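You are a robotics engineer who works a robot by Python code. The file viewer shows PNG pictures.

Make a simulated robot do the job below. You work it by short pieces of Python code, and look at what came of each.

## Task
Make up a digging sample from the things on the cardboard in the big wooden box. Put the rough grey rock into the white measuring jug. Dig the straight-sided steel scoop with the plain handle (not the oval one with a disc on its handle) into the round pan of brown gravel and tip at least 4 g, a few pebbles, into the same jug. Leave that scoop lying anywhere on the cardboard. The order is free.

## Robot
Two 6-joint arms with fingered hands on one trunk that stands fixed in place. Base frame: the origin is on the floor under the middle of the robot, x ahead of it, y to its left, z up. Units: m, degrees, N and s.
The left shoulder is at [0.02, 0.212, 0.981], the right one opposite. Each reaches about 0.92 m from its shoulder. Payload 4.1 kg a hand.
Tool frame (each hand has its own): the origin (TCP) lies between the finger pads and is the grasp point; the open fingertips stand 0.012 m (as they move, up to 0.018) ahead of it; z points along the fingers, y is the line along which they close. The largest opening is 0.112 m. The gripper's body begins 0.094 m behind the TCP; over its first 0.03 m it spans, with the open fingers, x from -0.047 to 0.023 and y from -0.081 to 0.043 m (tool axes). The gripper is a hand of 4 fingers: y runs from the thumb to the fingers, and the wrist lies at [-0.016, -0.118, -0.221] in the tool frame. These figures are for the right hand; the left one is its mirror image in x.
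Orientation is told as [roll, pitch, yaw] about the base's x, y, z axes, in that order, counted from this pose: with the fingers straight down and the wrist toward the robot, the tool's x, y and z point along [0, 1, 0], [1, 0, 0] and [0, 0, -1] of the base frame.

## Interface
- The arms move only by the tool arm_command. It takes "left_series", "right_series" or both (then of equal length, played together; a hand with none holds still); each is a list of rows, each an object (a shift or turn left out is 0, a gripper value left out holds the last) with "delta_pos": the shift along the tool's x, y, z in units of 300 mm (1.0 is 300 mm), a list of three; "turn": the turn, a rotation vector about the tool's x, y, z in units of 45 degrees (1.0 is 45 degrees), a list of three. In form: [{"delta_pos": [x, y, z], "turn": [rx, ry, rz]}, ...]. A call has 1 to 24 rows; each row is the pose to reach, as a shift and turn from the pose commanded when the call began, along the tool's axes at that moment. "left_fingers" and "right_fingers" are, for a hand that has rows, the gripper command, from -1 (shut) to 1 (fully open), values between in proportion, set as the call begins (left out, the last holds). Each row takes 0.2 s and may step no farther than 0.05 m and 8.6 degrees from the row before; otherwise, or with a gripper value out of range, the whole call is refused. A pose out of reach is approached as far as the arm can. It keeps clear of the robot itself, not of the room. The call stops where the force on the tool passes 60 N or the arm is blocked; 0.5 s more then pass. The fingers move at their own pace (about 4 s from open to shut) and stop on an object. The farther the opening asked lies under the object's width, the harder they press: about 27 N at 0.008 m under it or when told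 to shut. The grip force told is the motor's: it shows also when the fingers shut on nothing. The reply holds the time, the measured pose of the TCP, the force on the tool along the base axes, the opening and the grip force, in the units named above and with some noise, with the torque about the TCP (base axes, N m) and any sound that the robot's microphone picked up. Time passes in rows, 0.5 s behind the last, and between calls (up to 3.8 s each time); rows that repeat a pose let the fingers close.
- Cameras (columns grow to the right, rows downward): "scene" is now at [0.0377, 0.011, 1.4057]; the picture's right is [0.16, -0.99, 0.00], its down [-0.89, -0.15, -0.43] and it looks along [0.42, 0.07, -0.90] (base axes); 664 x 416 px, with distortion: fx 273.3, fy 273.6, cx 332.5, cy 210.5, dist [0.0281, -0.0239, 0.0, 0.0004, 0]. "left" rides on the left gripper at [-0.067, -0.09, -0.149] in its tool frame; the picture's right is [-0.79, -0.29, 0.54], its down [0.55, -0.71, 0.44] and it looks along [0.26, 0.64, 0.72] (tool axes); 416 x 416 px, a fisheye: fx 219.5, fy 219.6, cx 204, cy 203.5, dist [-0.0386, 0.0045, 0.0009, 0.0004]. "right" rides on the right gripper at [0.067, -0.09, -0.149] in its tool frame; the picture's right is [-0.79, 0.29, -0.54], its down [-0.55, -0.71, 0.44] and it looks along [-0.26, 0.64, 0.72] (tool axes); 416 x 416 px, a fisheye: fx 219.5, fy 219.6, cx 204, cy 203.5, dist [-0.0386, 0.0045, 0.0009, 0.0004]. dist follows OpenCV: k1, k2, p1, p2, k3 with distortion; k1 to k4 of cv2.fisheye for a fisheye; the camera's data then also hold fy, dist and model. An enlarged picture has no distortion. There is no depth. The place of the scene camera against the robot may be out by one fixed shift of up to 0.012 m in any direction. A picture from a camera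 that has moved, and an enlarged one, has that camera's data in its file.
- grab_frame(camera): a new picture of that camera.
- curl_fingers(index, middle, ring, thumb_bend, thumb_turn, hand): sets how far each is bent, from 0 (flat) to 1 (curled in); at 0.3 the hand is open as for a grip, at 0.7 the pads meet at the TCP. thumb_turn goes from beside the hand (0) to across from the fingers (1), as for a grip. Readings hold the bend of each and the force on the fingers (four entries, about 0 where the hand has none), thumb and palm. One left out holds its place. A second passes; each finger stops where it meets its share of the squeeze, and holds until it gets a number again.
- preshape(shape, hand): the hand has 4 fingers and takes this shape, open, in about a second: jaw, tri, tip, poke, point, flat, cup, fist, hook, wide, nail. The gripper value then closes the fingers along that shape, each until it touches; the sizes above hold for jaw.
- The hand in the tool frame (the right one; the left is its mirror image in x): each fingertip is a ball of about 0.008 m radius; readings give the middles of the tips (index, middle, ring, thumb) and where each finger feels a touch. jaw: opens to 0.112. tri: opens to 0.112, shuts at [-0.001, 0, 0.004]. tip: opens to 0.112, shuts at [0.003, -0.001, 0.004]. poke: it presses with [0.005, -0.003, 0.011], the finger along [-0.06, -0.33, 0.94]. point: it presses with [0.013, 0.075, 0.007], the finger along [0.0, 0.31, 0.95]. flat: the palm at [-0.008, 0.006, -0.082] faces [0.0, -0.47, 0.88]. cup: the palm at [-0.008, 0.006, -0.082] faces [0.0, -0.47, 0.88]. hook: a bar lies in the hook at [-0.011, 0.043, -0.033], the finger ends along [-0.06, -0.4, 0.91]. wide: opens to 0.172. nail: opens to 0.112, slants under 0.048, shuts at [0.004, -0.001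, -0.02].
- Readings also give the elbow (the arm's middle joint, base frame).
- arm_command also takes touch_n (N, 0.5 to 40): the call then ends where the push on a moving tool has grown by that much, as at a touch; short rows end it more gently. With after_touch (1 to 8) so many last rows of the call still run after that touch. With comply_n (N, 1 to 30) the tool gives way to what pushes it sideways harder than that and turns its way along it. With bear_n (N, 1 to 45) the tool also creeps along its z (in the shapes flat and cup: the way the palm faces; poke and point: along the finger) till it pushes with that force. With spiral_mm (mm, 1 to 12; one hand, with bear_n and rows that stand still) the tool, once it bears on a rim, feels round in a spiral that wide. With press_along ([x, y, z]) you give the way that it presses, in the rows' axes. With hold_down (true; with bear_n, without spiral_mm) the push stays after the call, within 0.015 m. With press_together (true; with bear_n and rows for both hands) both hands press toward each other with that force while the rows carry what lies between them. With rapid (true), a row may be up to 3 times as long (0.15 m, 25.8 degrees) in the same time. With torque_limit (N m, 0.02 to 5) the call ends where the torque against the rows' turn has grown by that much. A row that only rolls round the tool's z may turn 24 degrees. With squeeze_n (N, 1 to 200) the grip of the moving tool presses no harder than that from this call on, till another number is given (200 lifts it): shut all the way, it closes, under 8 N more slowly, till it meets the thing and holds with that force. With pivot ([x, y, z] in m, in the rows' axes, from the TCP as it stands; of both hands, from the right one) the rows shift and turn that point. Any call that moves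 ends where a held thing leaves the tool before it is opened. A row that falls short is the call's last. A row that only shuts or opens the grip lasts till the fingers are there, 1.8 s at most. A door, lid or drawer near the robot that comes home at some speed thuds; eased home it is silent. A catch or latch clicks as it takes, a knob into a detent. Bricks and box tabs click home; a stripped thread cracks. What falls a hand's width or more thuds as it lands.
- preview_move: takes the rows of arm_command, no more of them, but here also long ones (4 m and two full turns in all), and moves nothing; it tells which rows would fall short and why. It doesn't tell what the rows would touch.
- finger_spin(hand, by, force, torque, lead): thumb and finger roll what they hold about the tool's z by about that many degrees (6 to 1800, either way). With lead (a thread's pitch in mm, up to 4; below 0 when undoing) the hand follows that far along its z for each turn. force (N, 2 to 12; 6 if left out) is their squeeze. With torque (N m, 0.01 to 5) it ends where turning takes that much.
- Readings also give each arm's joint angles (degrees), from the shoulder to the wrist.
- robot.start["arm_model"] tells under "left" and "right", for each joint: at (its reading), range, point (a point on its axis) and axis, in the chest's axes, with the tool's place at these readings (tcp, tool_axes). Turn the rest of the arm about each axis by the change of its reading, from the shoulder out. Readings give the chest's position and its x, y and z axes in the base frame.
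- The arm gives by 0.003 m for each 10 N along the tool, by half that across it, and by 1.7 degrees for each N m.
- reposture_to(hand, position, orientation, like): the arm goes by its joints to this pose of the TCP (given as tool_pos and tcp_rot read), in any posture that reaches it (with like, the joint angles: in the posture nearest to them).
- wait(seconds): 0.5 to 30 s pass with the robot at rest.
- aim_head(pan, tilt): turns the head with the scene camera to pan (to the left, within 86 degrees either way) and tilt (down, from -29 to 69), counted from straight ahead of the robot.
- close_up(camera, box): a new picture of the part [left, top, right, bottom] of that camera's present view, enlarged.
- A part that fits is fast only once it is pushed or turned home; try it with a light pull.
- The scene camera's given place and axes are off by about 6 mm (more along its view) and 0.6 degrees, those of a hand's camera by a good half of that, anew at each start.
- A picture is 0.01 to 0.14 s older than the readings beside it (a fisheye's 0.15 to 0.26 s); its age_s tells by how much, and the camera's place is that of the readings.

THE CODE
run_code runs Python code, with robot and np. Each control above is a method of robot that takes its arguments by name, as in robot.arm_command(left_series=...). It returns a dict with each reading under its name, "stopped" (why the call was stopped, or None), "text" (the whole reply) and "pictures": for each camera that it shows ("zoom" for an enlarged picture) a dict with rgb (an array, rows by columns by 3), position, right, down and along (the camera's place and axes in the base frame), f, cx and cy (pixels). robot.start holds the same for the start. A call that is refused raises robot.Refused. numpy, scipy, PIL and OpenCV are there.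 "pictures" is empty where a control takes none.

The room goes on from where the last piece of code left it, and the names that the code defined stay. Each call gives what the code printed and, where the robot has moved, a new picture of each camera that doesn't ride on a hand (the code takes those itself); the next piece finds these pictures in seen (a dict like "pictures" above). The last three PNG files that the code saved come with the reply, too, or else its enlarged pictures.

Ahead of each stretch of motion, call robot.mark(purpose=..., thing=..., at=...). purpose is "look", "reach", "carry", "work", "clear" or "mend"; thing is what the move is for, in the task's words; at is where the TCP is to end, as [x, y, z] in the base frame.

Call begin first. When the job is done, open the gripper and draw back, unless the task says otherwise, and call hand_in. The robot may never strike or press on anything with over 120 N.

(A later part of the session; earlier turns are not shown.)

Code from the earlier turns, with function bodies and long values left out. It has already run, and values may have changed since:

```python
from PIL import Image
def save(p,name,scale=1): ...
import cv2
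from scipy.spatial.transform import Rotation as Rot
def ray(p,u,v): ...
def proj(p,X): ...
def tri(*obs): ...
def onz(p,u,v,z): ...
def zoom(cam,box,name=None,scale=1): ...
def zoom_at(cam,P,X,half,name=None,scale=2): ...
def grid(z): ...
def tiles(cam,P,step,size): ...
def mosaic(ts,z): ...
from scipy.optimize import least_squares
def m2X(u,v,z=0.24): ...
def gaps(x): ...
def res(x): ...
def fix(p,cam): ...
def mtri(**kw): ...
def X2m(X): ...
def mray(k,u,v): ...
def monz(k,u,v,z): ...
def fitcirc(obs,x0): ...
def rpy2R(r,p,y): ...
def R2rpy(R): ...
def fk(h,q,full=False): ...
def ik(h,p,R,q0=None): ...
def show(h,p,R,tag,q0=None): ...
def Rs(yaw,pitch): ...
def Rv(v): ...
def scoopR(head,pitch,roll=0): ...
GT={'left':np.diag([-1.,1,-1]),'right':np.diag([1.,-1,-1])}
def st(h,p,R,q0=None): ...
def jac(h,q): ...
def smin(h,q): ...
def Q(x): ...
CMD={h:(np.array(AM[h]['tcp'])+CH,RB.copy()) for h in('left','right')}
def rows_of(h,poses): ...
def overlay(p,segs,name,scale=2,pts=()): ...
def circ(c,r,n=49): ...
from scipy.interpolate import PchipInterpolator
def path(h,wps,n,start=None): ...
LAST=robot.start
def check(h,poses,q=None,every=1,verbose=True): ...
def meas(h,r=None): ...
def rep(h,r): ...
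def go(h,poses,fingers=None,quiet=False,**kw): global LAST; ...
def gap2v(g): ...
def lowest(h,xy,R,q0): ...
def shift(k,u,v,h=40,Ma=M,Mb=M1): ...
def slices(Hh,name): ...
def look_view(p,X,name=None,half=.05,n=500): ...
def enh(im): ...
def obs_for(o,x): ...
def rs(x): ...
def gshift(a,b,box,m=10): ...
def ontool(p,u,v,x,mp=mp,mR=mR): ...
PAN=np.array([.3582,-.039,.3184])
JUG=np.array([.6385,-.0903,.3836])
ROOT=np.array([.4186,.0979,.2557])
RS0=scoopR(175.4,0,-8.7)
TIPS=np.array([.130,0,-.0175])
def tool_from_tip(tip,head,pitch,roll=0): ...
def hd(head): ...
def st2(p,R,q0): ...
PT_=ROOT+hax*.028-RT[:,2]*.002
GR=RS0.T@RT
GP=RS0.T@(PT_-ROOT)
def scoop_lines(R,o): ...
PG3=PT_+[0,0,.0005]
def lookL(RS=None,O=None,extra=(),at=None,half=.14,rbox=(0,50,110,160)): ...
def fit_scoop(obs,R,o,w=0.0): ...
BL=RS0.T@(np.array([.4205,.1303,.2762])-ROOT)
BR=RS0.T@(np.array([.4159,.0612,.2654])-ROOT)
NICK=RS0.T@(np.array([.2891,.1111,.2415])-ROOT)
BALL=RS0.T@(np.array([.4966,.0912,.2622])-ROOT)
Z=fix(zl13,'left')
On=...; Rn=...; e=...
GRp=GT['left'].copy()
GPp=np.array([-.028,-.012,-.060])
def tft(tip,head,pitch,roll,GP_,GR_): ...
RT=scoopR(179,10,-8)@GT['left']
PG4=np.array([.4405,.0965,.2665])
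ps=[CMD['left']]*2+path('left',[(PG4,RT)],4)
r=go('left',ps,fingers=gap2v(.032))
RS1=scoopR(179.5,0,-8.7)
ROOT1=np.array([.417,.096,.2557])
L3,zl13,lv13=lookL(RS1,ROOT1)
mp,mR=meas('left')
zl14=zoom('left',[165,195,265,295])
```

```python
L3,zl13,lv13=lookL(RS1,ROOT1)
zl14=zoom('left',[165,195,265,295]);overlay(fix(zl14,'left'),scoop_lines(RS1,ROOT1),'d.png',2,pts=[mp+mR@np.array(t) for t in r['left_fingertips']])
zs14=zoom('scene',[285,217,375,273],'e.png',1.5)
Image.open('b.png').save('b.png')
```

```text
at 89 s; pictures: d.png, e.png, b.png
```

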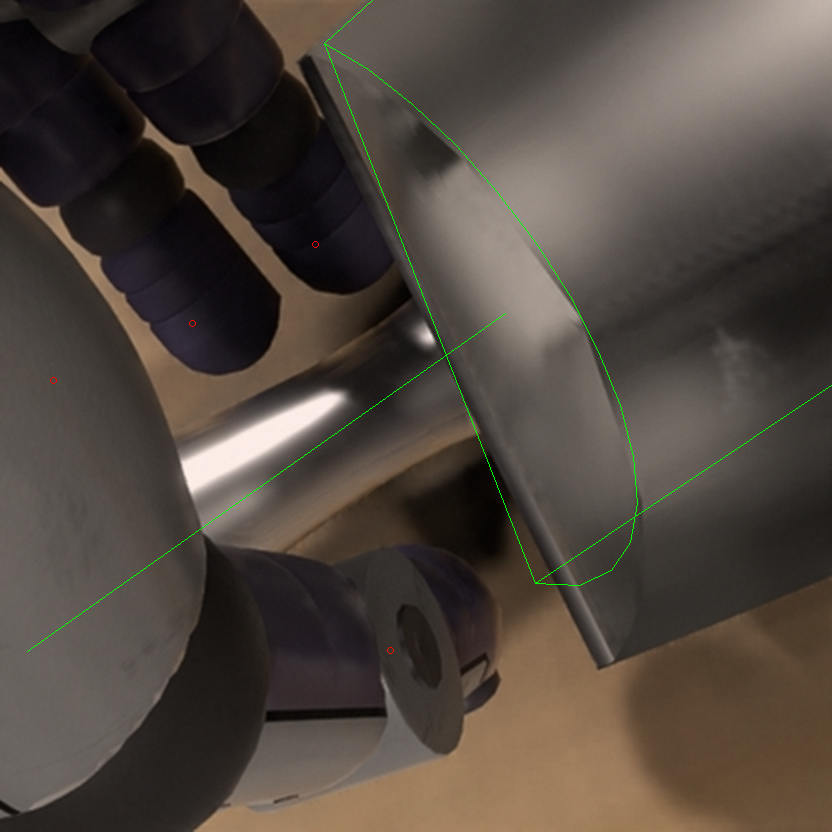

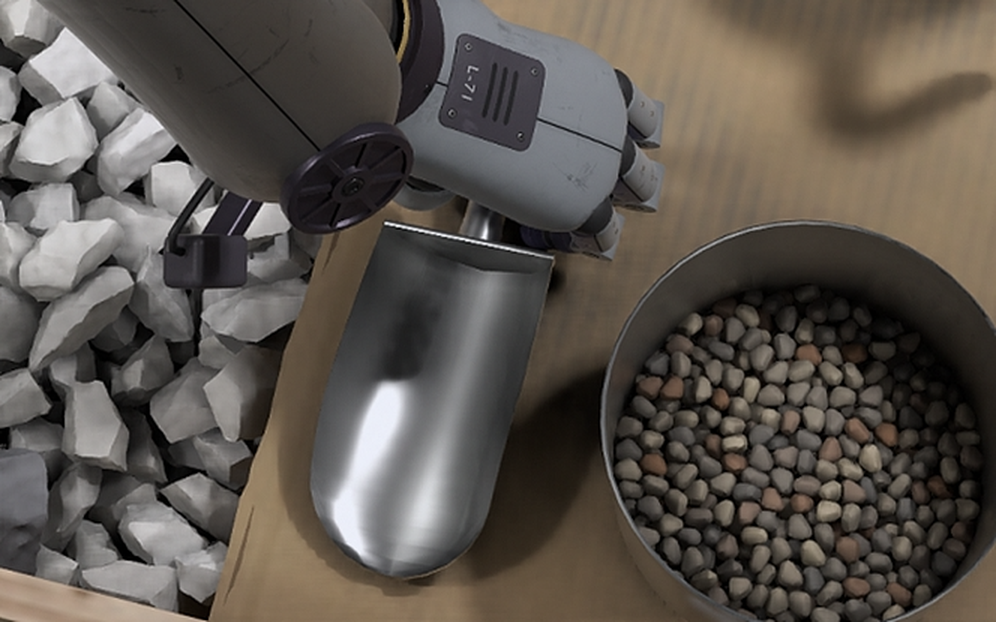

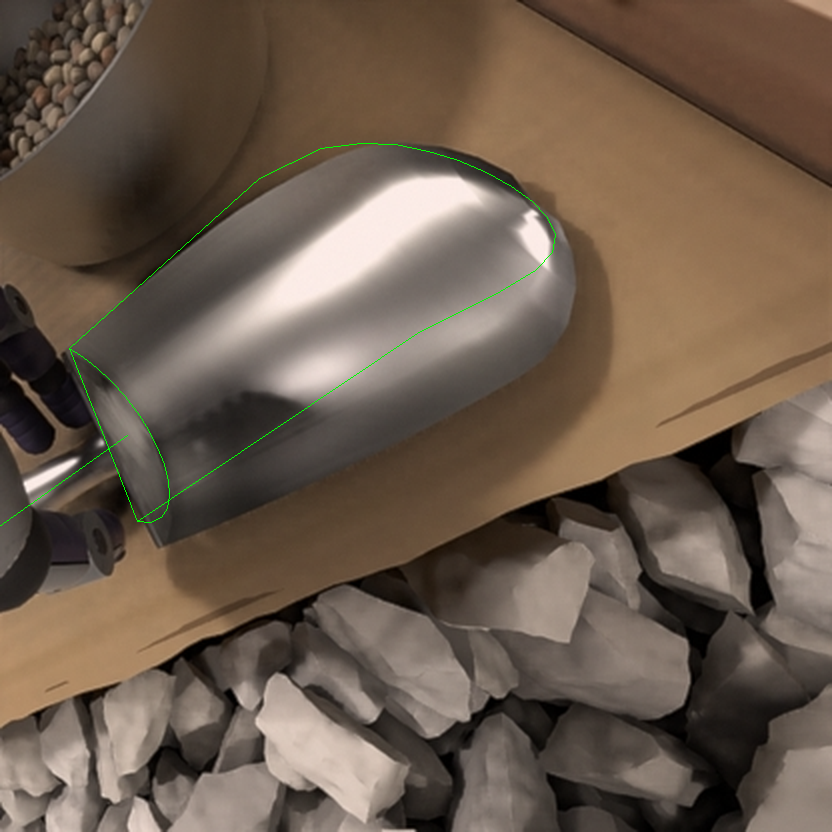

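```python
Z=fix(zl14,'left');Z2=fix(zl13,'left');Sx=fix(zs14,'scene')
Rn,On,e=fit_scoop([(Z,BR,(307/2,57/2)),(Z,BL,(606/2,665/2)),(Z2,NICK,(541/2,208/2)),(lv13,BALL,(628,388)),(Sx,BL,(385/1.5,222/1.5)),(Sx,BR,(554/1.5,258/1.5)),(Sx,NICK,(393/1.5,579/1.5))],RS1,ROOT1,2)
print(e,On,Rot.from_matrix(Rn).as_euler('ZYX',degrees=True),'root tool',mR.T@(On-mp),'ball tool',mR.T@(On+Rn@BALL-mp),'nick',On+Rn@NICK)
print('BL',tri((Z,606/2,665/2),(Sx,385/1.5,222/1.5)),'BR',tri((Z,307/2,57/2),(Sx,554/1.5,258/1.5)))
# handle centre line as seen, and the fingertips as seen (tool frame)
def ony(p,u,v,y):
    o,d=ray(p,u,v);o=mR.T@(o-mp);d=mR.T@d;return o+d*(y-o[1])/d[1]
for nm,P in(('fixed',Z),('raw',zl14)):
    print(nm,'handle',[ony(P,u/2,v/2,y) for u,v in((430,372),(240,492)) for y in(0,)])
    print(nm,'tips',ony(P,340/2,235/2,.0231),ony(P,217/2,313/2,.0236))
# same rays in the first grip's geometry
print(np.array(zl14['position'])-np.array(Z['position']))
```

```text
[1.2 1.1 2.5 0.8 2.  1.3 2.6] [0.4188 0.0981 0.2555] [175.1358   0.6409   7.5115] root tool [-0.0244  0.0001  0.0065] ball tool [0.0538 0.0045 0.0125] nick [0.2892 0.1078 0.2396]
BL (array([0.4239, 0.1346, 0.2606]), [1.2, 1.2]) BR (array([0.4162, 0.0656, 0.2748]), [1.2, 1.2])
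fixed handle [array([-0.0158,  0.    ,  0.0042]), array([0.0114, 0.    , 0.0043])]
fixed tips [-0.0113  0.0231  0.0051] [0.0077 0.0236 0.005 ]
raw handle [array([-0.0139,  0.    ,  0.002 ]), array([0.0129, 0.    , 0.0023])]
raw tips [-0.0092  0.0231  0.0034] [0.0096 0.0236 0.0035]
[ 0.0032 -0.0012 -0.0007]
at 89 s; pictures: none, as the robot has not moved
```

```python
RS2,ROOT2=Rn,On
PG5=np.array([.4412,.0955,.2648])
for be in(-8,-5,-2,0): print(be,st2(PG5,scoopR(178,10,be)@GT['left'],LAST['left_joint angles']))
RT=scoopR(178,10,-4)@GT['left']
ps=path('left',[(PG5,RT)],3)
pv=robot.preview_move(left_series=rows_of('left',ps));print(pv['text'])
assert 'fall short' not in pv['text']
robot.mark(purpose='mend',thing='straight-sided steel scoop',at=PG5.tolist())
r=go('left',ps,quiet=True)
r=go('left',[CMD['left']]*2,fingers=-1,squeeze_n=12)
L3,zl13,lv13=lookL(RS2,ROOT2);mp,mR=meas('left')
zl14=zoom('left',[165,195,265,295]);overlay(fix(zl14,'left'),scoop_lines(RS2,ROOT2),'d.png',2,pts=[mp+mR@np.array(t) for t in r['left_fingertips']])
```

```text
-8    113 66 -67 -12 -44 0.02
-5    113 65 -81 -14 -34 0.02
-2    114 63 -96 -17 -22 0.02
0   115 60 -105 -19 -15 0.02
every row is in reach
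left fingertips at the last pose, as now bent (base frame): [[0.433, 0.073, 0.258], [0.452, 0.071, 0.261], [0.471, 0.069, 0.268], [0.442, 0.121, 0.262]]
err mm [ 1.3  0.4 -1.2] deg 0.3
stopped None t 95.5
  left_tool_pos [0.4427, 0.0958, 0.2639]
  left_tcp_rot [10.2, 4.0, -91.1]
  left_force [1.0, 0.1, 0.9]
  left_mean force [0.11, 0.31, 0.42]
  left_wrist_torque [0.0, 0.02, 0.02]
  left_finger_gap 0.0106
  left_gripper_force 11.8
  left_shape jaw
  left_bend [0.66, 0.66, 0.67, 0.67, 1.0]
  left_finger forces [7.5, 2.7, 2.3, 0.0, 11.9, 0.1]
  left_fingertips [[-0.0065, 0.0142, 0.0051], [0.0116, 0.0138, 0.0041], [0.0295, 0.0138, -0.0004], [-0.0006, -0.0137, 0.0031]]
  left_touch [[-0.0084, 0.0083, 0.0048], [0.0106, 0.0081, 0.0055], [0.0301, 0.0077, 0.002], [-0.0011, -0.0077, 0.005]]
  left_joint angles [20.2, 113.7, 0.0, 65.3, -84.6, -15.2, -31.7]
  left joints allow a turn about the tool's z of [0.0, 0.0]
err mm [ 1.5  0.3 -0.9] deg 0.3
at 97 s; pictures: scene, b.png, c.png, d.png
```

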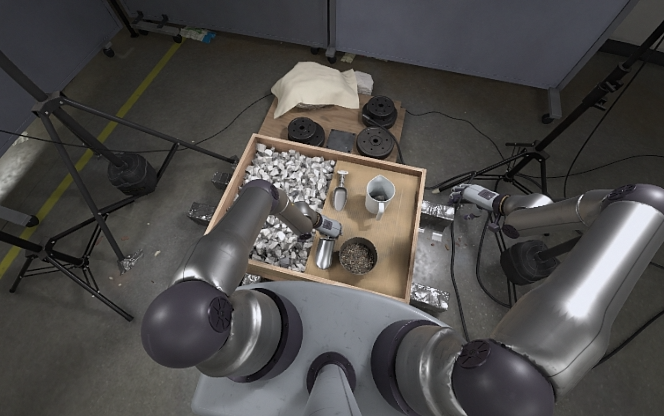

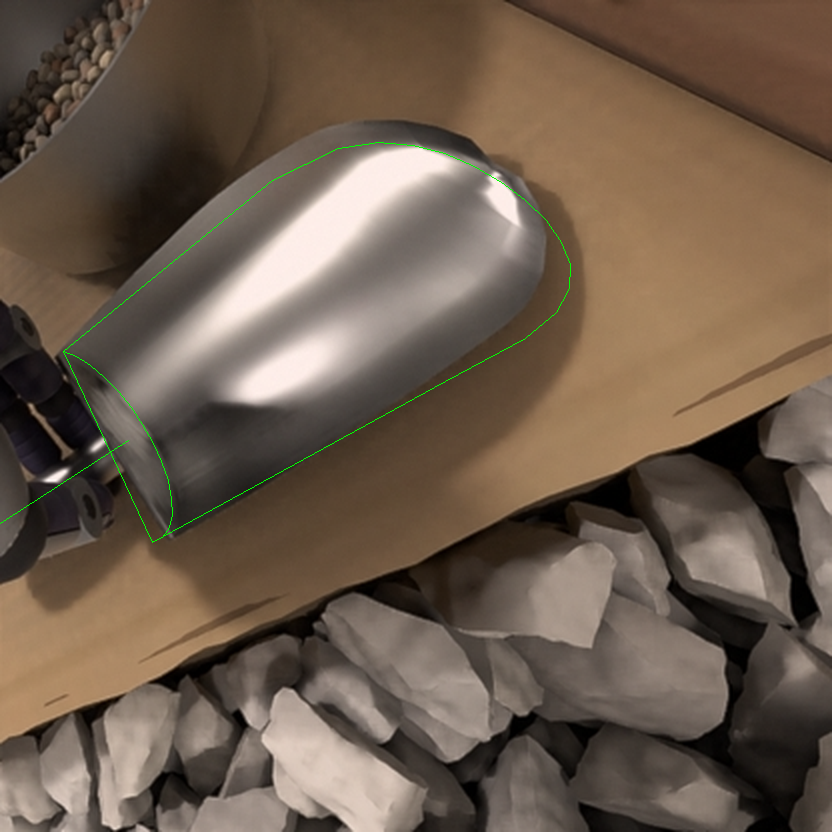

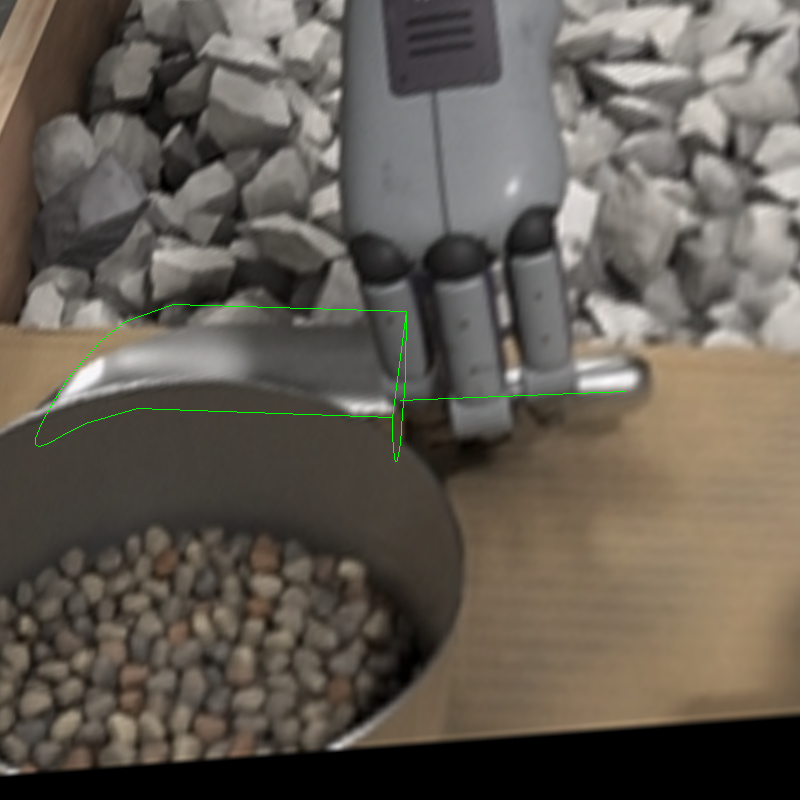

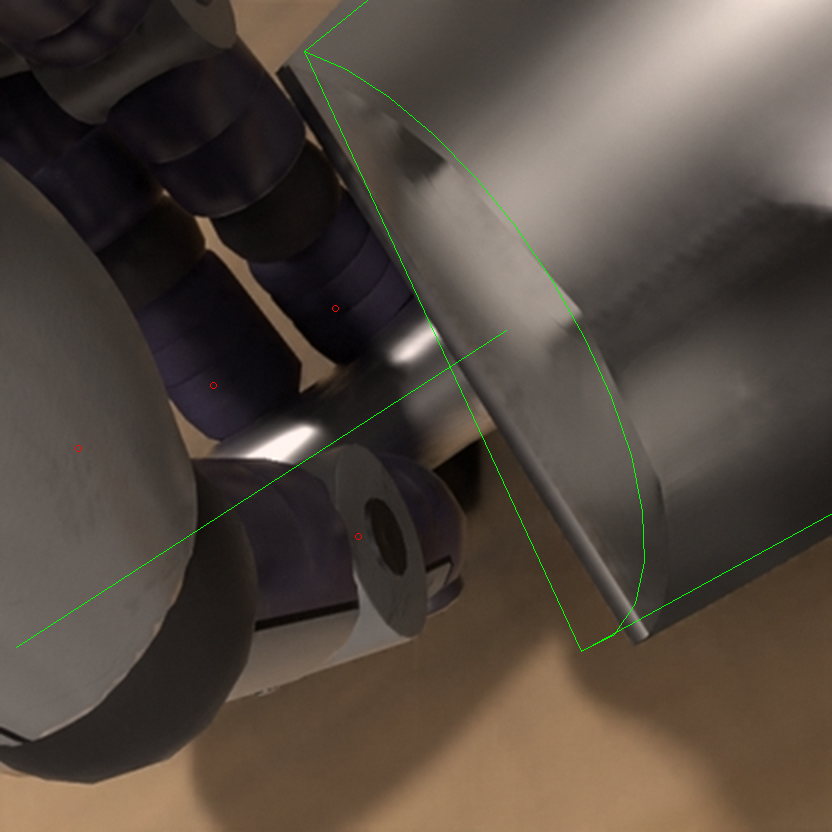

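```python
zlA=zl13;zlA2=zl14
robot.mark(purpose='carry',thing='straight-sided steel scoop',at=[.45,.09,.30])
ps=[CMD['left']]+path('left',[(PG5+[0,0,.035],RT)],6)
r=go('left',ps,squeeze_n=24)
mp,mR=meas('left')
L3,zl13,lv13=lookL(RS2,ROOT2+[0,0,.035])
zl14=zoom('left',[165,195,265,295],'d.png',2)
zs14=zoom('scene',[285,212,381,272],'e.png',1.5)
Image.fromarray(np.hstack([np.array(Image.open(n)) for n in('b.png','d.png')])).save('f.png');Image.open('c.png').save('c.png')
```

```text
stopped None t 98.6
  left_tool_pos [0.4416, 0.0953, 0.2994]
  left_tcp_rot [10.3, 4.0, -91.2]
  left_force [0.0, 0.3, -0.9]
  left_wrist_torque [-0.03, -0.07, 0.01]
  left_finger_gap 0.0091
  left_gripper_force 23.8
  left_shape jaw
  left_bend [0.67, 0.67, 0.68, 0.67, 1.0]
  left_finger forces [12.0, 5.4, 3.0, 0.0, 20.5, 0.0]
  left_fingertips [[-0.006, 0.012, 0.0039], [0.0106, 0.0116, 0.0038], [0.0293, 0.0121, -0.0001], [-0.0006, -0.0137, 0.0031]]
  left_touch [[-0.008, 0.0092, 0.0052], [0.0104, 0.0068, 0.0067], [0.0304, 0.0058, 0.0023], [0.0003, -0.0082, 0.0045]]
  left_joint angles [16.3, 107.2, 0.0, 75.6, -67.1, -16.3, -45.8]
  left joints allow a turn about the tool's z of [0.0, -80.0]
err mm [ 0.4 -0.2 -0.4] deg 0.3
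at 100 s; pictures: scene, e.png, f.png, c.png
```

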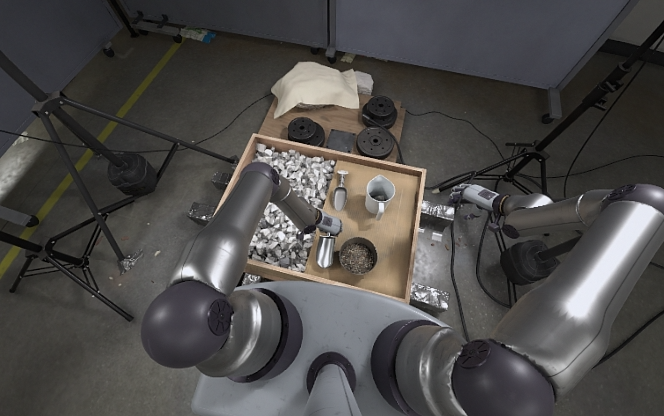

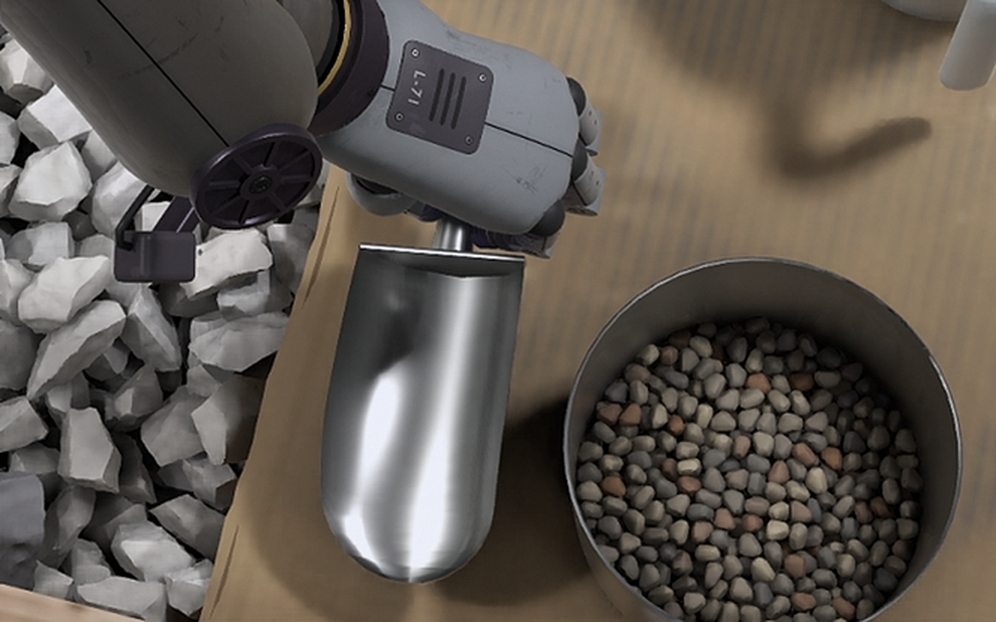

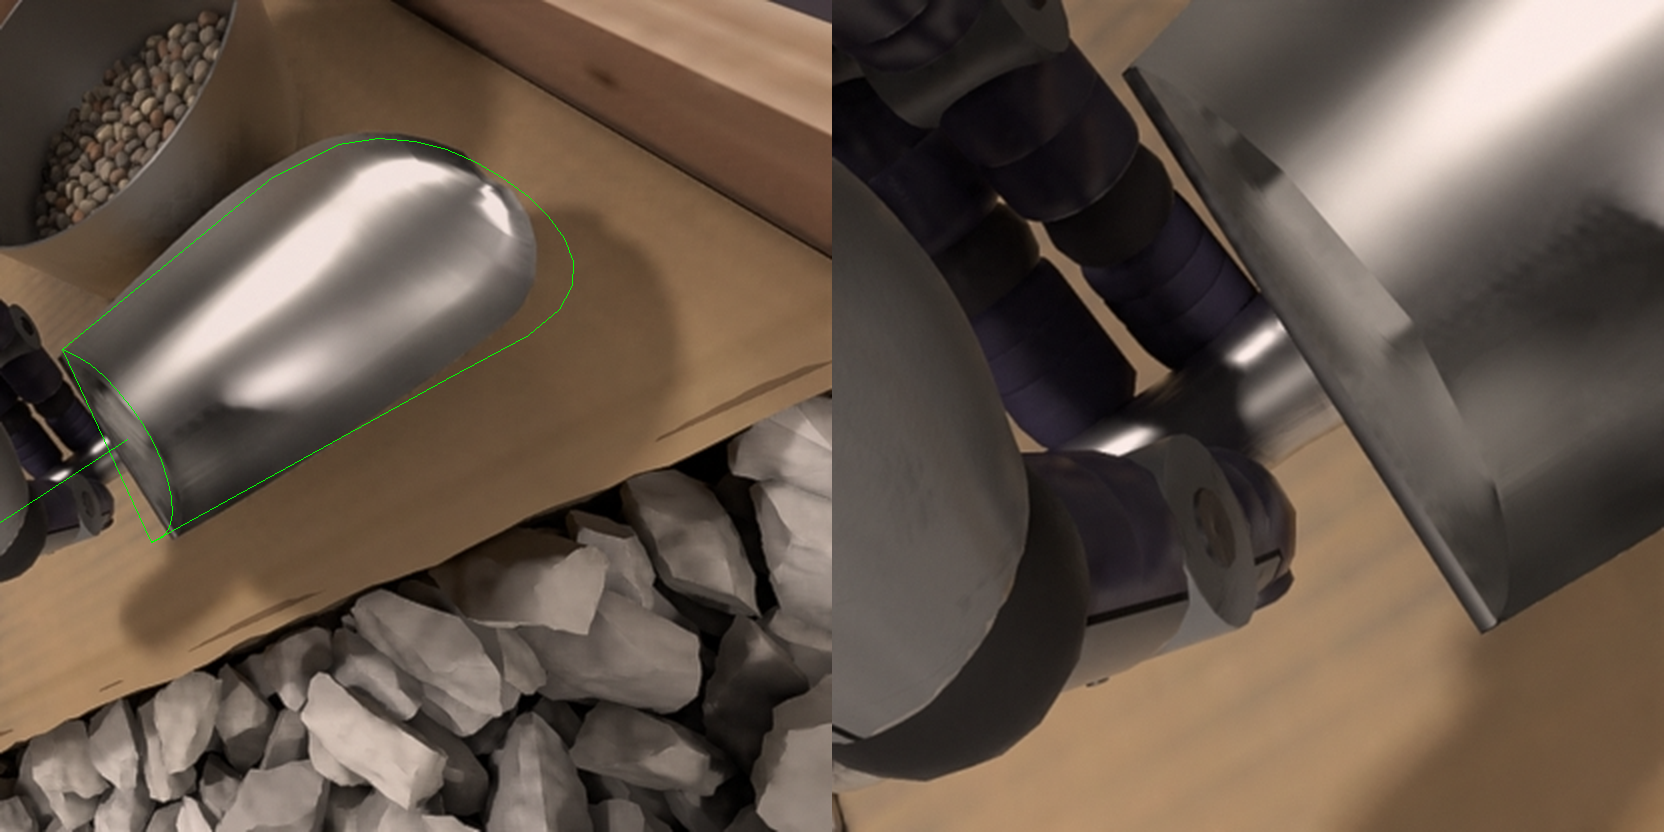

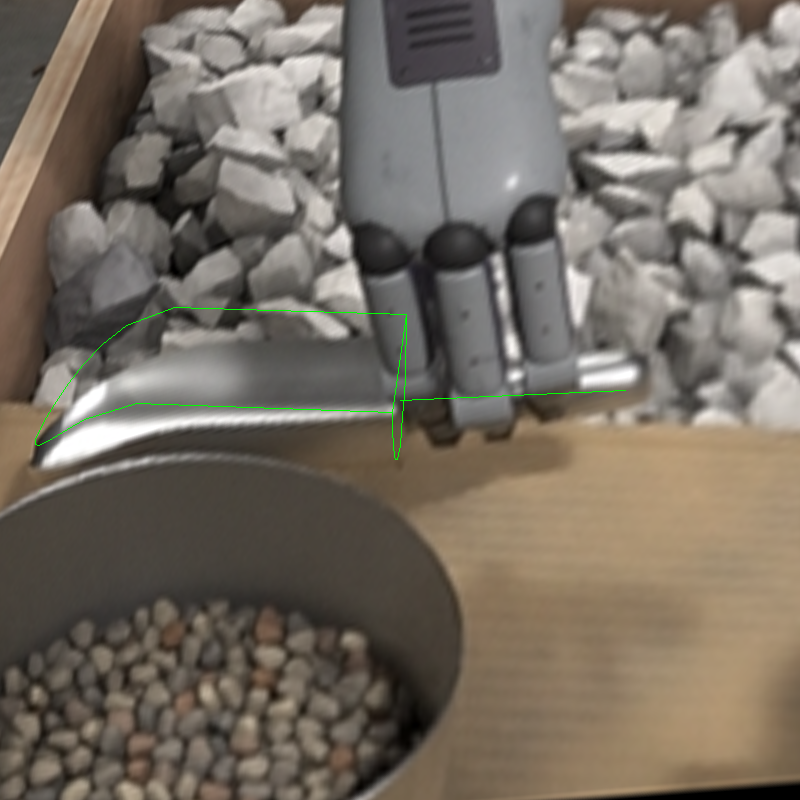

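```python
Z=fix(zl14,'left');Z2=fix(zl13,'left');Sx=fix(zs14,'scene')
Rn,On,e=fit_scoop([(Z,BR,(297/2,70/2)),(Z,BL,(658/2,630/2)),(Z2,NICK,(490/2,179/2)),(lv13,BALL,(620,380)),(lv13,NICK,(32,463)),(Sx,BL,(360/1.5,244/1.5)),(Sx,BR,(525/1.5,259/1.5)),(Sx,NICK,(412/1.5,583/1.5))],RS2,ROOT2+[0,0,.035],1)
print(e,On,Rot.from_matrix(Rn).as_euler('ZYX',degrees=True),'root tool',mR.T@(On-mp),'ball tool',mR.T@(On+Rn@BALL-mp),'nick',On+Rn@NICK)
GR=Rn.T@mR;GP=Rn.T@(mp-On);print(GP)
zlB=zl13
zn=zoom('left',[180,110,390,320])
a=cv2.cvtColor(zlB['rgb'].astype(np.uint8),cv2.COLOR_RGB2GRAY);b=cv2.cvtColor(zn['rgb'].astype(np.uint8),cv2.COLOR_RGB2GRAY)
d=dict(fix(zn,'left'));d['rgb']=np.stack([a,b,b],-1);overlay(d,scoop_lines(Rn,On),'d.png',2)
overlay(lv13,scoop_lines(Rn,On)+[circ(PAN,.0775)],'c.png',1)
for roll in(0,10):
  print('roll',roll,'cols 165..240')
  for s_,z,pt in((-.02,.345,20),(-.01,.275,40),(.025,.243,40),(.055,.243,33),(.07,.26,24),(.06,.33,0),(.04,.37,-10)):
    print(pt,*[st2(*tool_from_tip([*(PAN+hd(H_)*s_)[:2],z],H_,pt,roll),Q([0,105,85,-30,-40,-70])) for H_ in(165,180,195,210,225,240)])
for roll in(15,22,28):
  print('pour roll',roll,'cols 230..280')
  for pt,z in((-10,.425),(0,.41),(12,.395),(25,.385),(40,.38),(52,.378)):
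    print(pt,*[st2(*tool_from_tip([*(JUG-hd(H_)*.01)[:2],z],H_,pt,roll),Q([0,100,50,30,-25,-70])) for H_ in(230,240,250,260,270,280)])
```

```text
[0.6 1.5 3.3 1.3 1.7 2.1 0.9 4.1] [0.4192 0.0969 0.2867] [-178.1399    1.902     9.6245] root tool [-0.0243 -0.0002  0.0085] ball tool [ 0.0538 -0.0067  0.0141] nick [0.2898 0.0909 0.2681]
[-0.0227  0.0043  0.0114]
roll 0 cols 165..240
20    100 78 -14 -18 -84 0.05       99 79 4 -22 -91 0.05      98 81 18 -28 -92 0.05      98 83 28 -35 -89 0.06      98 86 37 -42 -83 0.06      98 88 47 -47 -76 0.07
40    109 88 -9 -55 -101 0.11      111 85 5 -59 -97 0.10     112 82 20 -61 -93 0.09     114 78 36 -61 -90 0.09     115 72 51 -61 -89 0.08     115 67 66 -62 -90 0.08
40   115 86 -10 -59 -102 0.10      117 83 5 -62 -96 0.10                         x5                        x11                        x15                        x19
33    114 86 -9 -51 -100 0.10      116 83 5 -55 -93 0.10                         x0                         x6                        x10                        x14
24     111 85 -9 -38 -95 0.10      112 83 4 -43 -90 0.09     113 80 18 -45 -86 0.08     115 76 32 -46 -82 0.07     116 71 47 -47 -81 0.07     116 66 63 -48 -82 0.06
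0     107 72 -87 -4 -13 0.01     106 71 -30 -5 -52 0.02       105 70 4 -7 -74 0.02     104 73 18 -14 -75 0.03     104 78 24 -23 -68 0.04     104 82 30 -31 -59 0.05
-10                        x21                         x8     103 72 -109 -4 29 0.00     101 75 -22 -5 -37 0.02      100 79 3 -12 -50 0.03      99 86 11 -24 -45 0.05
roll 10 cols 165..240
20     99 83 -43 -25 -65 0.05     98 86 -22 -31 -73 0.08      97 90 -6 -39 -76 0.09       97 93 6 -47 -74 0.09      98 96 17 -55 -68 0.09     100 97 30 -61 -61 0.09
40    108 90 -29 -54 -97 0.10    109 90 -13 -62 -94 0.11      112 89 1 -69 -89 0.10     114 86 18 -72 -82 0.10     116 81 35 -72 -77 0.09     117 76 52 -70 -75 0.09
40   113 89 -30 -56 -100 0.10    115 88 -13 -66 -96 0.10                         x2                        x13                        x20                        x25
33    112 89 -29 -50 -96 0.10    114 88 -13 -59 -91 0.10      117 86 2 -65 -84 0.10                         x9                        x16                        x21
24    109 87 -30 -39 -87 0.09    111 88 -15 -48 -85 0.10     113 87 -1 -55 -79 0.10     115 85 13 -59 -72 0.09     117 80 29 -59 -66 0.09                         x4
0     108 70 -109 -14 0 0.01    105 78 -54 -16 -38 0.03    104 81 -27 -22 -51 0.06    104 85 -10 -31 -54 0.08      104 89 2 -41 -51 0.09     106 91 13 -49 -44 0.09
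-10                         x2    108 57 -143 -23 47 0.02     102 77 -70 -14 -9 0.02    100 83 -33 -20 -32 0.05     99 89 -14 -30 -38 0.08     100 95 -2 -43 -36 0.10
pour roll 15 cols 230..280
-10                        x47                        x20        110 32 -33 3 5 0.01    104 35 132 -2 -160 0.01     100 47 59 -16 -71 0.02      99 56 55 -27 -54 0.04
0                        x28                         x4                         x6    103 35 92 -14 -119 0.02     101 46 73 -24 -88 0.03     100 51 73 -33 -75 0.04
12                         x5                         x9   106 26 100 -18 -142 0.02    104 35 85 -27 -115 0.03    103 40 83 -36 -103 0.04     104 41 87 -44 -95 0.05
25                         x4    109 21 90 -22 -145 0.02    108 26 84 -32 -130 0.03    108 27 86 -41 -123 0.04    110 25 91 -49 -119 0.04    113 19 98 -57 -118 0.03
40    110 26 64 -29 -130 0.03    112 22 74 -38 -133 0.03    116 13 84 -46 -139 0.02                         x6                        x16                        x26
52    114 26 57 -42 -127 0.03                         x4                        x15                        x28                        x41                        x55
pour roll 22 cols 230..280
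-10                        x36                         x7      107 38 -6 -7 -21 0.02     103 49 21 -18 -40 0.03     101 58 31 -29 -40 0.05     101 62 41 -38 -37 0.06
0                        x17      113 23 -14 1 -25 0.01      105 32 64 -5 -99 0.00     102 48 43 -22 -66 0.03     101 54 49 -33 -60 0.04     102 57 57 -41 -57 0.05
12                         x1     108 23 95 -4 -146 0.01     104 39 54 -21 -92 0.02     103 45 57 -31 -85 0.04     103 48 64 -40 -81 0.05     104 48 72 -47 -78 0.06
25    108 27 50 -12 -111 0.01    106 36 51 -24 -103 0.03    105 39 58 -34 -101 0.04    106 40 66 -42 -100 0.05    108 37 75 -49 -100 0.05    110 32 85 -57 -101 0.05
40    107 41 37 -34 -102 0.04    108 38 51 -40 -108 0.04    111 32 64 -46 -114 0.04    114 23 75 -53 -120 0.03                         x5                        x17
52    111 41 39 -47 -108 0.05    114 31 54 -50 -117 0.04                         x4                        x16                        x30                        x44
pour roll 28 cols 230..280
-10                        x29     116 26 -70 -15 30 0.01    106 47 -10 -21 -18 0.05      103 56 9 -31 -28 0.06     103 62 23 -40 -30 0.07     103 65 35 -48 -30 0.07
0                        x11    109 37 -17 -14 -24 0.03     104 48 11 -23 -43 0.04     103 55 25 -33 -47 0.05     103 59 37 -42 -47 0.06     104 60 48 -49 -47 0.07
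12    111 31 -19 -12 -35 0.03     106 41 14 -20 -60 0.03     104 49 28 -30 -66 0.04     103 53 40 -39 -67 0.05     104 54 51 -46 -67 0.06     106 52 63 -52 -67 0.06
25     107 42 10 -24 -71 0.04     105 46 27 -32 -79 0.05     105 48 40 -40 -82 0.05     106 47 52 -46 -85 0.06     108 44 64 -53 -87 0.06     110 38 75 -59 -90 0.05
40     106 49 20 -41 -87 0.06     107 47 35 -45 -93 0.06     109 42 49 -50 -99 0.05    112 35 62 -55 -105 0.05    117 23 75 -61 -113 0.03                        x11
52     109 49 25 -52 -97 0.07    112 42 40 -54 -104 0.06    116 31 55 -56 -113 0.04                         x8                        x22                        x36
at 104 s; pictures: d.png, c.png
```

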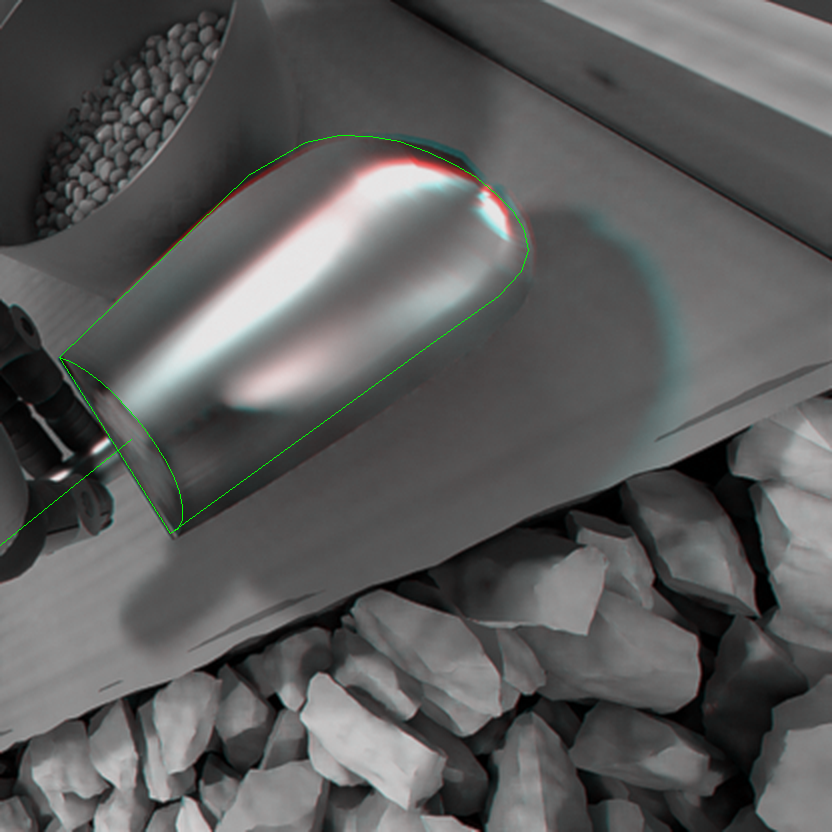

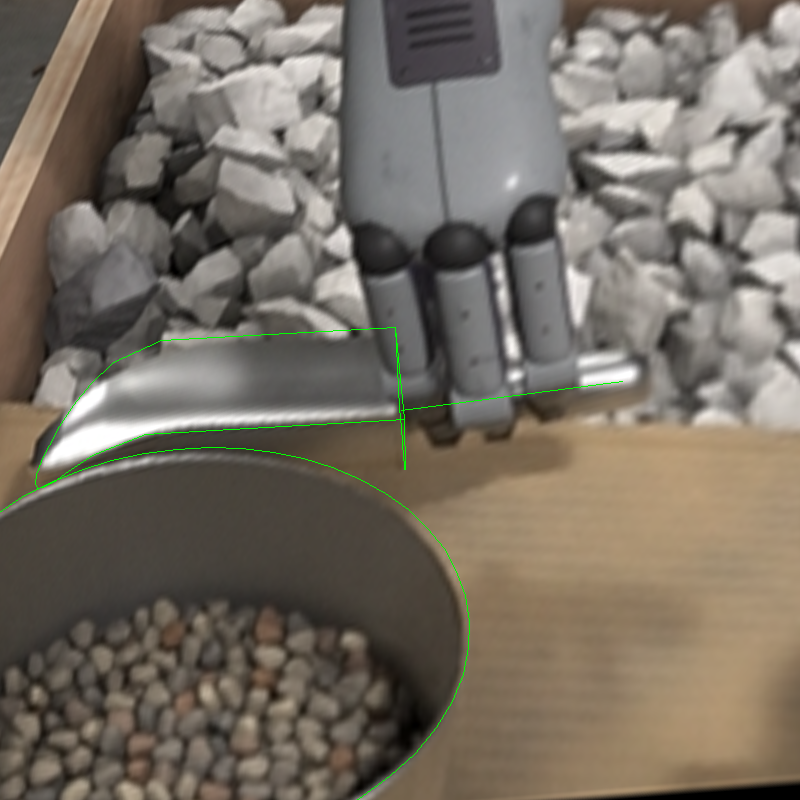

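```python
TIPS=np.array([.130,0,-.016])
GR=Rv([0,-.5,0])@GR
def scoop_state(p=None,R=None):
    if p is None: p,R=CMD['left']
    RS=R@GR.T;tip=p+RS@(TIPS-GP);e=Rot.from_matrix(RS).as_euler('ZYX',degrees=True);return np.array([*tip,e[0]%360,e[1],e[2]])
def spath(keys,n,ease=True):
    V=np.array([scoop_state()]+[list(k) for k in keys],float)
    T=[tool_from_tip(v[:3],*v[3:]) for v in V]
    ds=[max(np.linalg.norm(V[i+1,:3]-V[i,:3]),np.linalg.norm(T[i+1][0]-T[i][0]),.3*Rot.from_matrix(T[i+1][1]@T[i][1].T).magnitude()) for i in range(len(V)-1)]
    s=np.concatenate([[0],np.cumsum(ds)]);s/=s[-1];t=np.arange(1,n+1)/n
    if ease: t=.25*t+.75*t*t*(3-2*t)
    W=PchipInterpolator(s,V)(t);return [tool_from_tip(w[:3],*w[3:]) for w in W]
def panK(s_,z,H_,pt,ro): return [*(PAN+hd(H_)*s_)[:2],z,H_,pt,ro]
aa=np.linspace(-np.pi/2,np.pi/2,13)
SURF=np.array([[f*(.085+.045*max(np.cos(a),0)**.6),.035*np.sin(a),.0155-.034*np.cos(a)] for a in aa for f in np.linspace(0,1,30)]+[[-x,0,-.011+.08*x] for x in np.linspace(0,.09,20)])
def clear(pose,c,rad):
    RS=pose[1]@GR.T;P=(SURF-GP)@RS.T+pose[0];rr=np.hypot(*(P[:,:2]-c[:2]).T)-rad
    return round(float(np.hypot(rr,np.maximum(P[:,2]-c[2],0)).min()*1000),1)
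print(scoop_state())
ps=spath([[.30,.085,.335,182,5,9],[.335,.02,.355,181,14,7],panK(-.012,.335,180,28,5),panK(-.005,.279,180,38,5)],17)
check('left',ps,every=2);print([clear(p,PAN,.0765) for p in ps])
pv=robot.preview_move(left_series=rows_of('left',ps+[tool_from_tip(k[:3],*k[3:]) for k in(panK(.03,.242,180,37,5),panK(.055,.242,180,31,5))]));print(pv['text'])
assert 'fall short' not in pv['text'] and min(clear(p,PAN,.0765) for p in ps)>6
robot.mark(purpose='carry',thing='straight-sided steel scoop',at=ps[-1][0].tolist())
r=go('left',ps);mp,mR=meas('left')
L3,zl13,lv13=lookL(extra=[circ(PAN,.0775)],at=[.39,-.04,.33],half=.14,rbox=(0,60,100,190))
zs14=zoom('scene',[305,212,401,272]);RS=mR@GR.T;overlay(fix(zs14,'scene'),scoop_lines(RS,mp-RS@GP)+[circ(PAN,.0775)],'e.png',1.5)
```

```text
[  0.2897   0.0902   0.2665 181.8603   2.1166   9.6733]
0 [0.441 0.096 0.308] [ 10.   4. -91.] [ 16. 106.  78. -65. -17. -47.] e0.0 dq2 s0.030 step 0.008 0.1
2 [0.443 0.095 0.337] [ 11.   4. -91.] [ 13. 101.  84. -56. -18. -55.] e0.0 dq5 s0.037 step 0.016 0.4
4 [0.448 0.091 0.37 ] [ 12.   5. -91.] [ 10.  96.  91. -46. -20. -62.] e0.0 dq5 s0.045 step 0.016 1.0
6 [0.459 0.071 0.395] [ 16.   6. -91.] [  4.  94.  94. -36. -23. -69.] e0.0 dq6 s0.056 step 0.021 2.1
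8 [0.475 0.025 0.417] [ 21.   7. -91.] [ -4.  94.  94. -23. -28. -76.] e0.0 dq6 s0.072 step 0.027 3.1
10 [ 0.491 -0.022  0.429] [ 29.   9. -90.] [-13.  97.  91. -10. -34. -83.] e0.0 dq6 s0.088 step 0.026 4.5
12 [ 0.489 -0.041  0.43 ] [ 38.   9. -89.] [-17. 100.  92.  -5. -45. -89.] e0.0 dq6 s0.100 step 0.005 3.6
14 [ 0.477 -0.041  0.411] [ 43.   9. -88.] [-16. 106.  91.  -4. -54. -92.] e0.0 dq4 s0.106 step 0.012 2.5
16 [ 0.467 -0.041  0.395] [ 46.   9. -87.] [-16. 110.  89.  -4. -58. -94.] e0.0 dq2 s0.105 step 0.008 1.1
[25.3, 25.1, 27.0, 32.5, 38.9, 41.9, 39.4, 34.6, 34.4, 40.0, 49.5, 45.3, 39.7, 30.6, 21.3, 14.4, 10.5]
every row is in reach
left fingertips at the last pose, as now bent (base frame): [[0.417, -0.052, 0.335], [0.431, -0.053, 0.346], [0.443, -0.054, 0.36], [0.421, -0.027, 0.344]]
stopped None t 111.8
  left_tool_pos [0.4669, -0.042, 0.3956]
  left_tcp_rot [46.0, 8.6, -87.1]
  left_force [-0.7, 0.7, -1.4]
  left_wrist_torque [0.01, -0.03, -0.02]
  left_finger_gap 0.0086
  left_gripper_force 23.7
  left_shape jaw
  left_bend [0.67, 0.67, 0.68, 0.67, 1.0]
  left_finger forces [11.7, 5.3, 3.7, 0.0, 20.4, 0.0]
  left_fingertips [[-0.006, 0.012, 0.0039], [0.0106, 0.0116, 0.0038], [0.0283, 0.0111, 0.0002], [0.0006, -0.0138, 0.0033]]
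  left_touch [[-0.0078, 0.0077, 0.0058], [0.0116, 0.0069, 0.0052], [0.0305, 0.0059, 0.0014], [-0.0001, -0.0073, 0.0049]]
  left_joint angles [-16.1, 109.4, 0.0, 89.2, -3.9, -58.6, -94.1]
  left joints allow a turn about the tool's z of [40.0, -30.0]
err mm [ 0.4 -1.1  0.8] deg 0.3
at 113 s; pictures: scene, b.png, c.png, e.png
```

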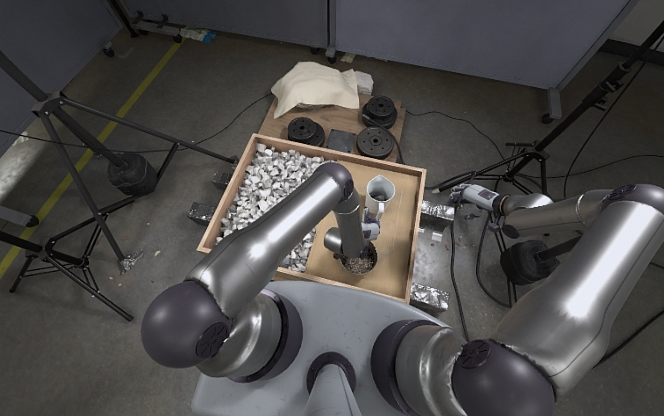

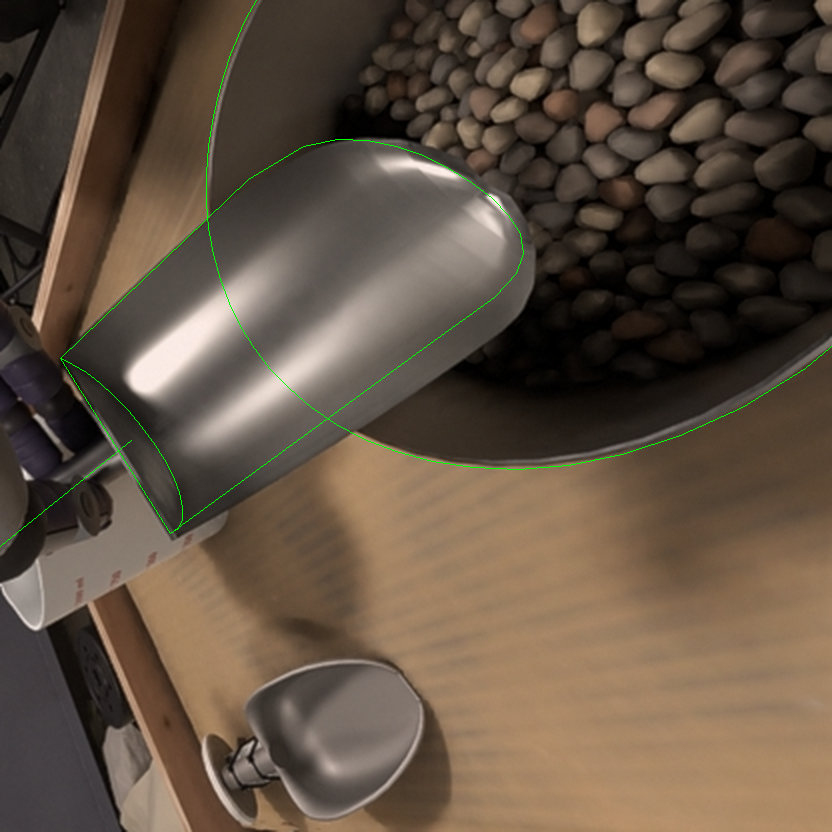

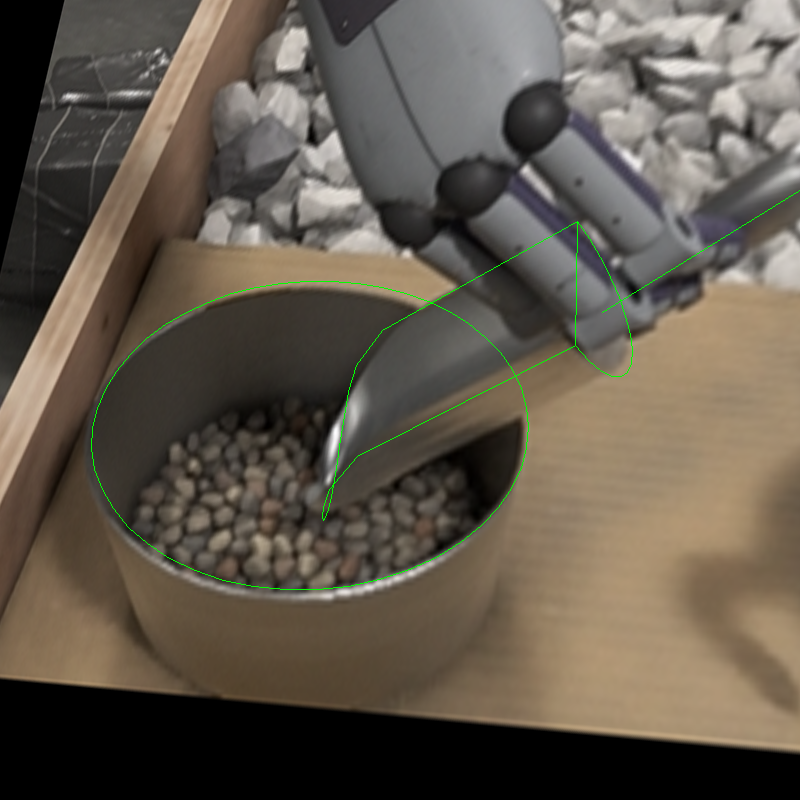

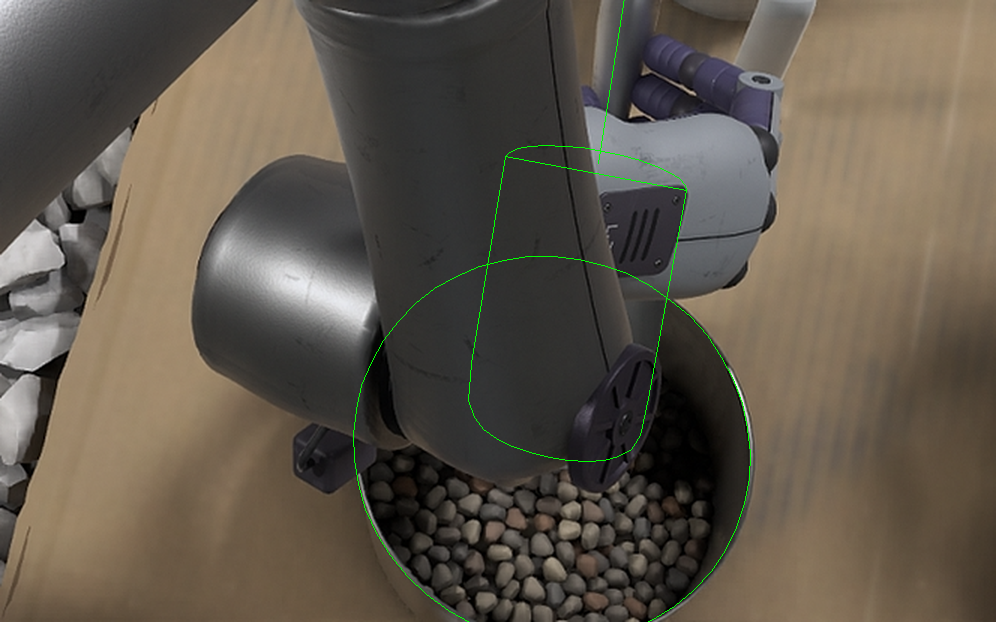

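```python
ps=spath([panK(.018,.256,180,38,5),panK(.034,.244,180,36,5),panK(.053,.243,180,31,5)],14,ease=False)
check('left',ps,every=4);print([clear(p,PAN,.0765) for p in ps])
robot.mark(purpose='work',thing='round pan of brown gravel',at=ps[-1][0].tolist())
r=go('left',ps,touch_n=7);mp,mR=meas('left');print(scoop_state(mp,mR))
L3,zl13,lv13=lookL(extra=[circ(PAN,.0775)],at=[.38,-.04,.31],half=.13,rbox=(0,60,100,190))
```

```text
0 [ 0.463 -0.041  0.391] [ 46.   9. -87.] [-16. 110.  89.  -4. -59. -94.] e0.0 dq1 s0.105 step 0.006 0.0
4 [ 0.447 -0.041  0.375] [ 46.   9. -87.] [-16. 113.  87.  -4. -61. -95.] e0.0 dq1 s0.103 step 0.006 0.0
8 [ 0.433 -0.041  0.357] [ 44.   9. -88.] [-15. 115.  86.  -5. -59. -94.] e0.0 dq1 s0.101 step 0.005 0.8
12 [ 0.423 -0.041  0.348] [ 40.   9. -88.] [-15. 115.  85.  -5. -55. -92.] e0.0 dq1 s0.101 step 0.003 1.2
13 [ 0.422 -0.041  0.345] [ 39.   9. -88.] [-15. 115.  85.  -5. -54. -91.] e0.0 dq2 s0.101 step 0.003 1.3
[9.4, 8.6, 7.9, 7.2, 6.8, 6.6, 5.2, 3.4, 2.6, 5.6, 8.4, 10.6, 9.8, 8.6]
stopped stopped in row 11 (left hand): the force on the tool changed by as much as was asked; the commanded pose now lies on the row's line, as far along as the tool got t 116.1
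  left_tool_pos [0.435, -0.0424, 0.3593]
  left_tcp_rot [43.8, 8.5, -87.6]
  left_force [2.3, 0.3, 1.0]
  left_wrist_torque [-0.01, 0.01, 0.02]
  left_finger_gap 0.0087
  left_gripper_force 23.7
  left_shape jaw
  left_bend [0.67, 0.67, 0.7, 0.67, 1.0]
  left_finger forces [12.5, 7.4, 1.3, 0.0, 19.1, 0.1]
  left_fingertips [[-0.006, 0.012, 0.0039], [0.0109, 0.013, 0.0039], [0.0296, 0.0104, -0.0021], [0.0018, -0.0126, 0.003]]
  left_touch [[-0.0085, 0.0076, 0.0058], [0.0105, 0.0067, 0.0054], [0.0307, 0.0071, 0.0035], [0.001, -0.008, 0.0048]]
  left_joint angles [-15.4, 114.7, 0.0, 86.1, -4.7, -58.9, -93.3]
  left joints allow a turn about the tool's z of [40.0, -10.0]
  stopped in row 11 (left hand) the force on the tool changed by as much as was asked; the commanded pose now lies on the row's line, as far along as the tool got
err mm [13.1 -1.5 14. ] deg 4.8
[  0.3272  -0.0414   0.2476 180.3442  35.7545   5.3984]
at 117 s; pictures: scene, l.png, b.png, c.png
```

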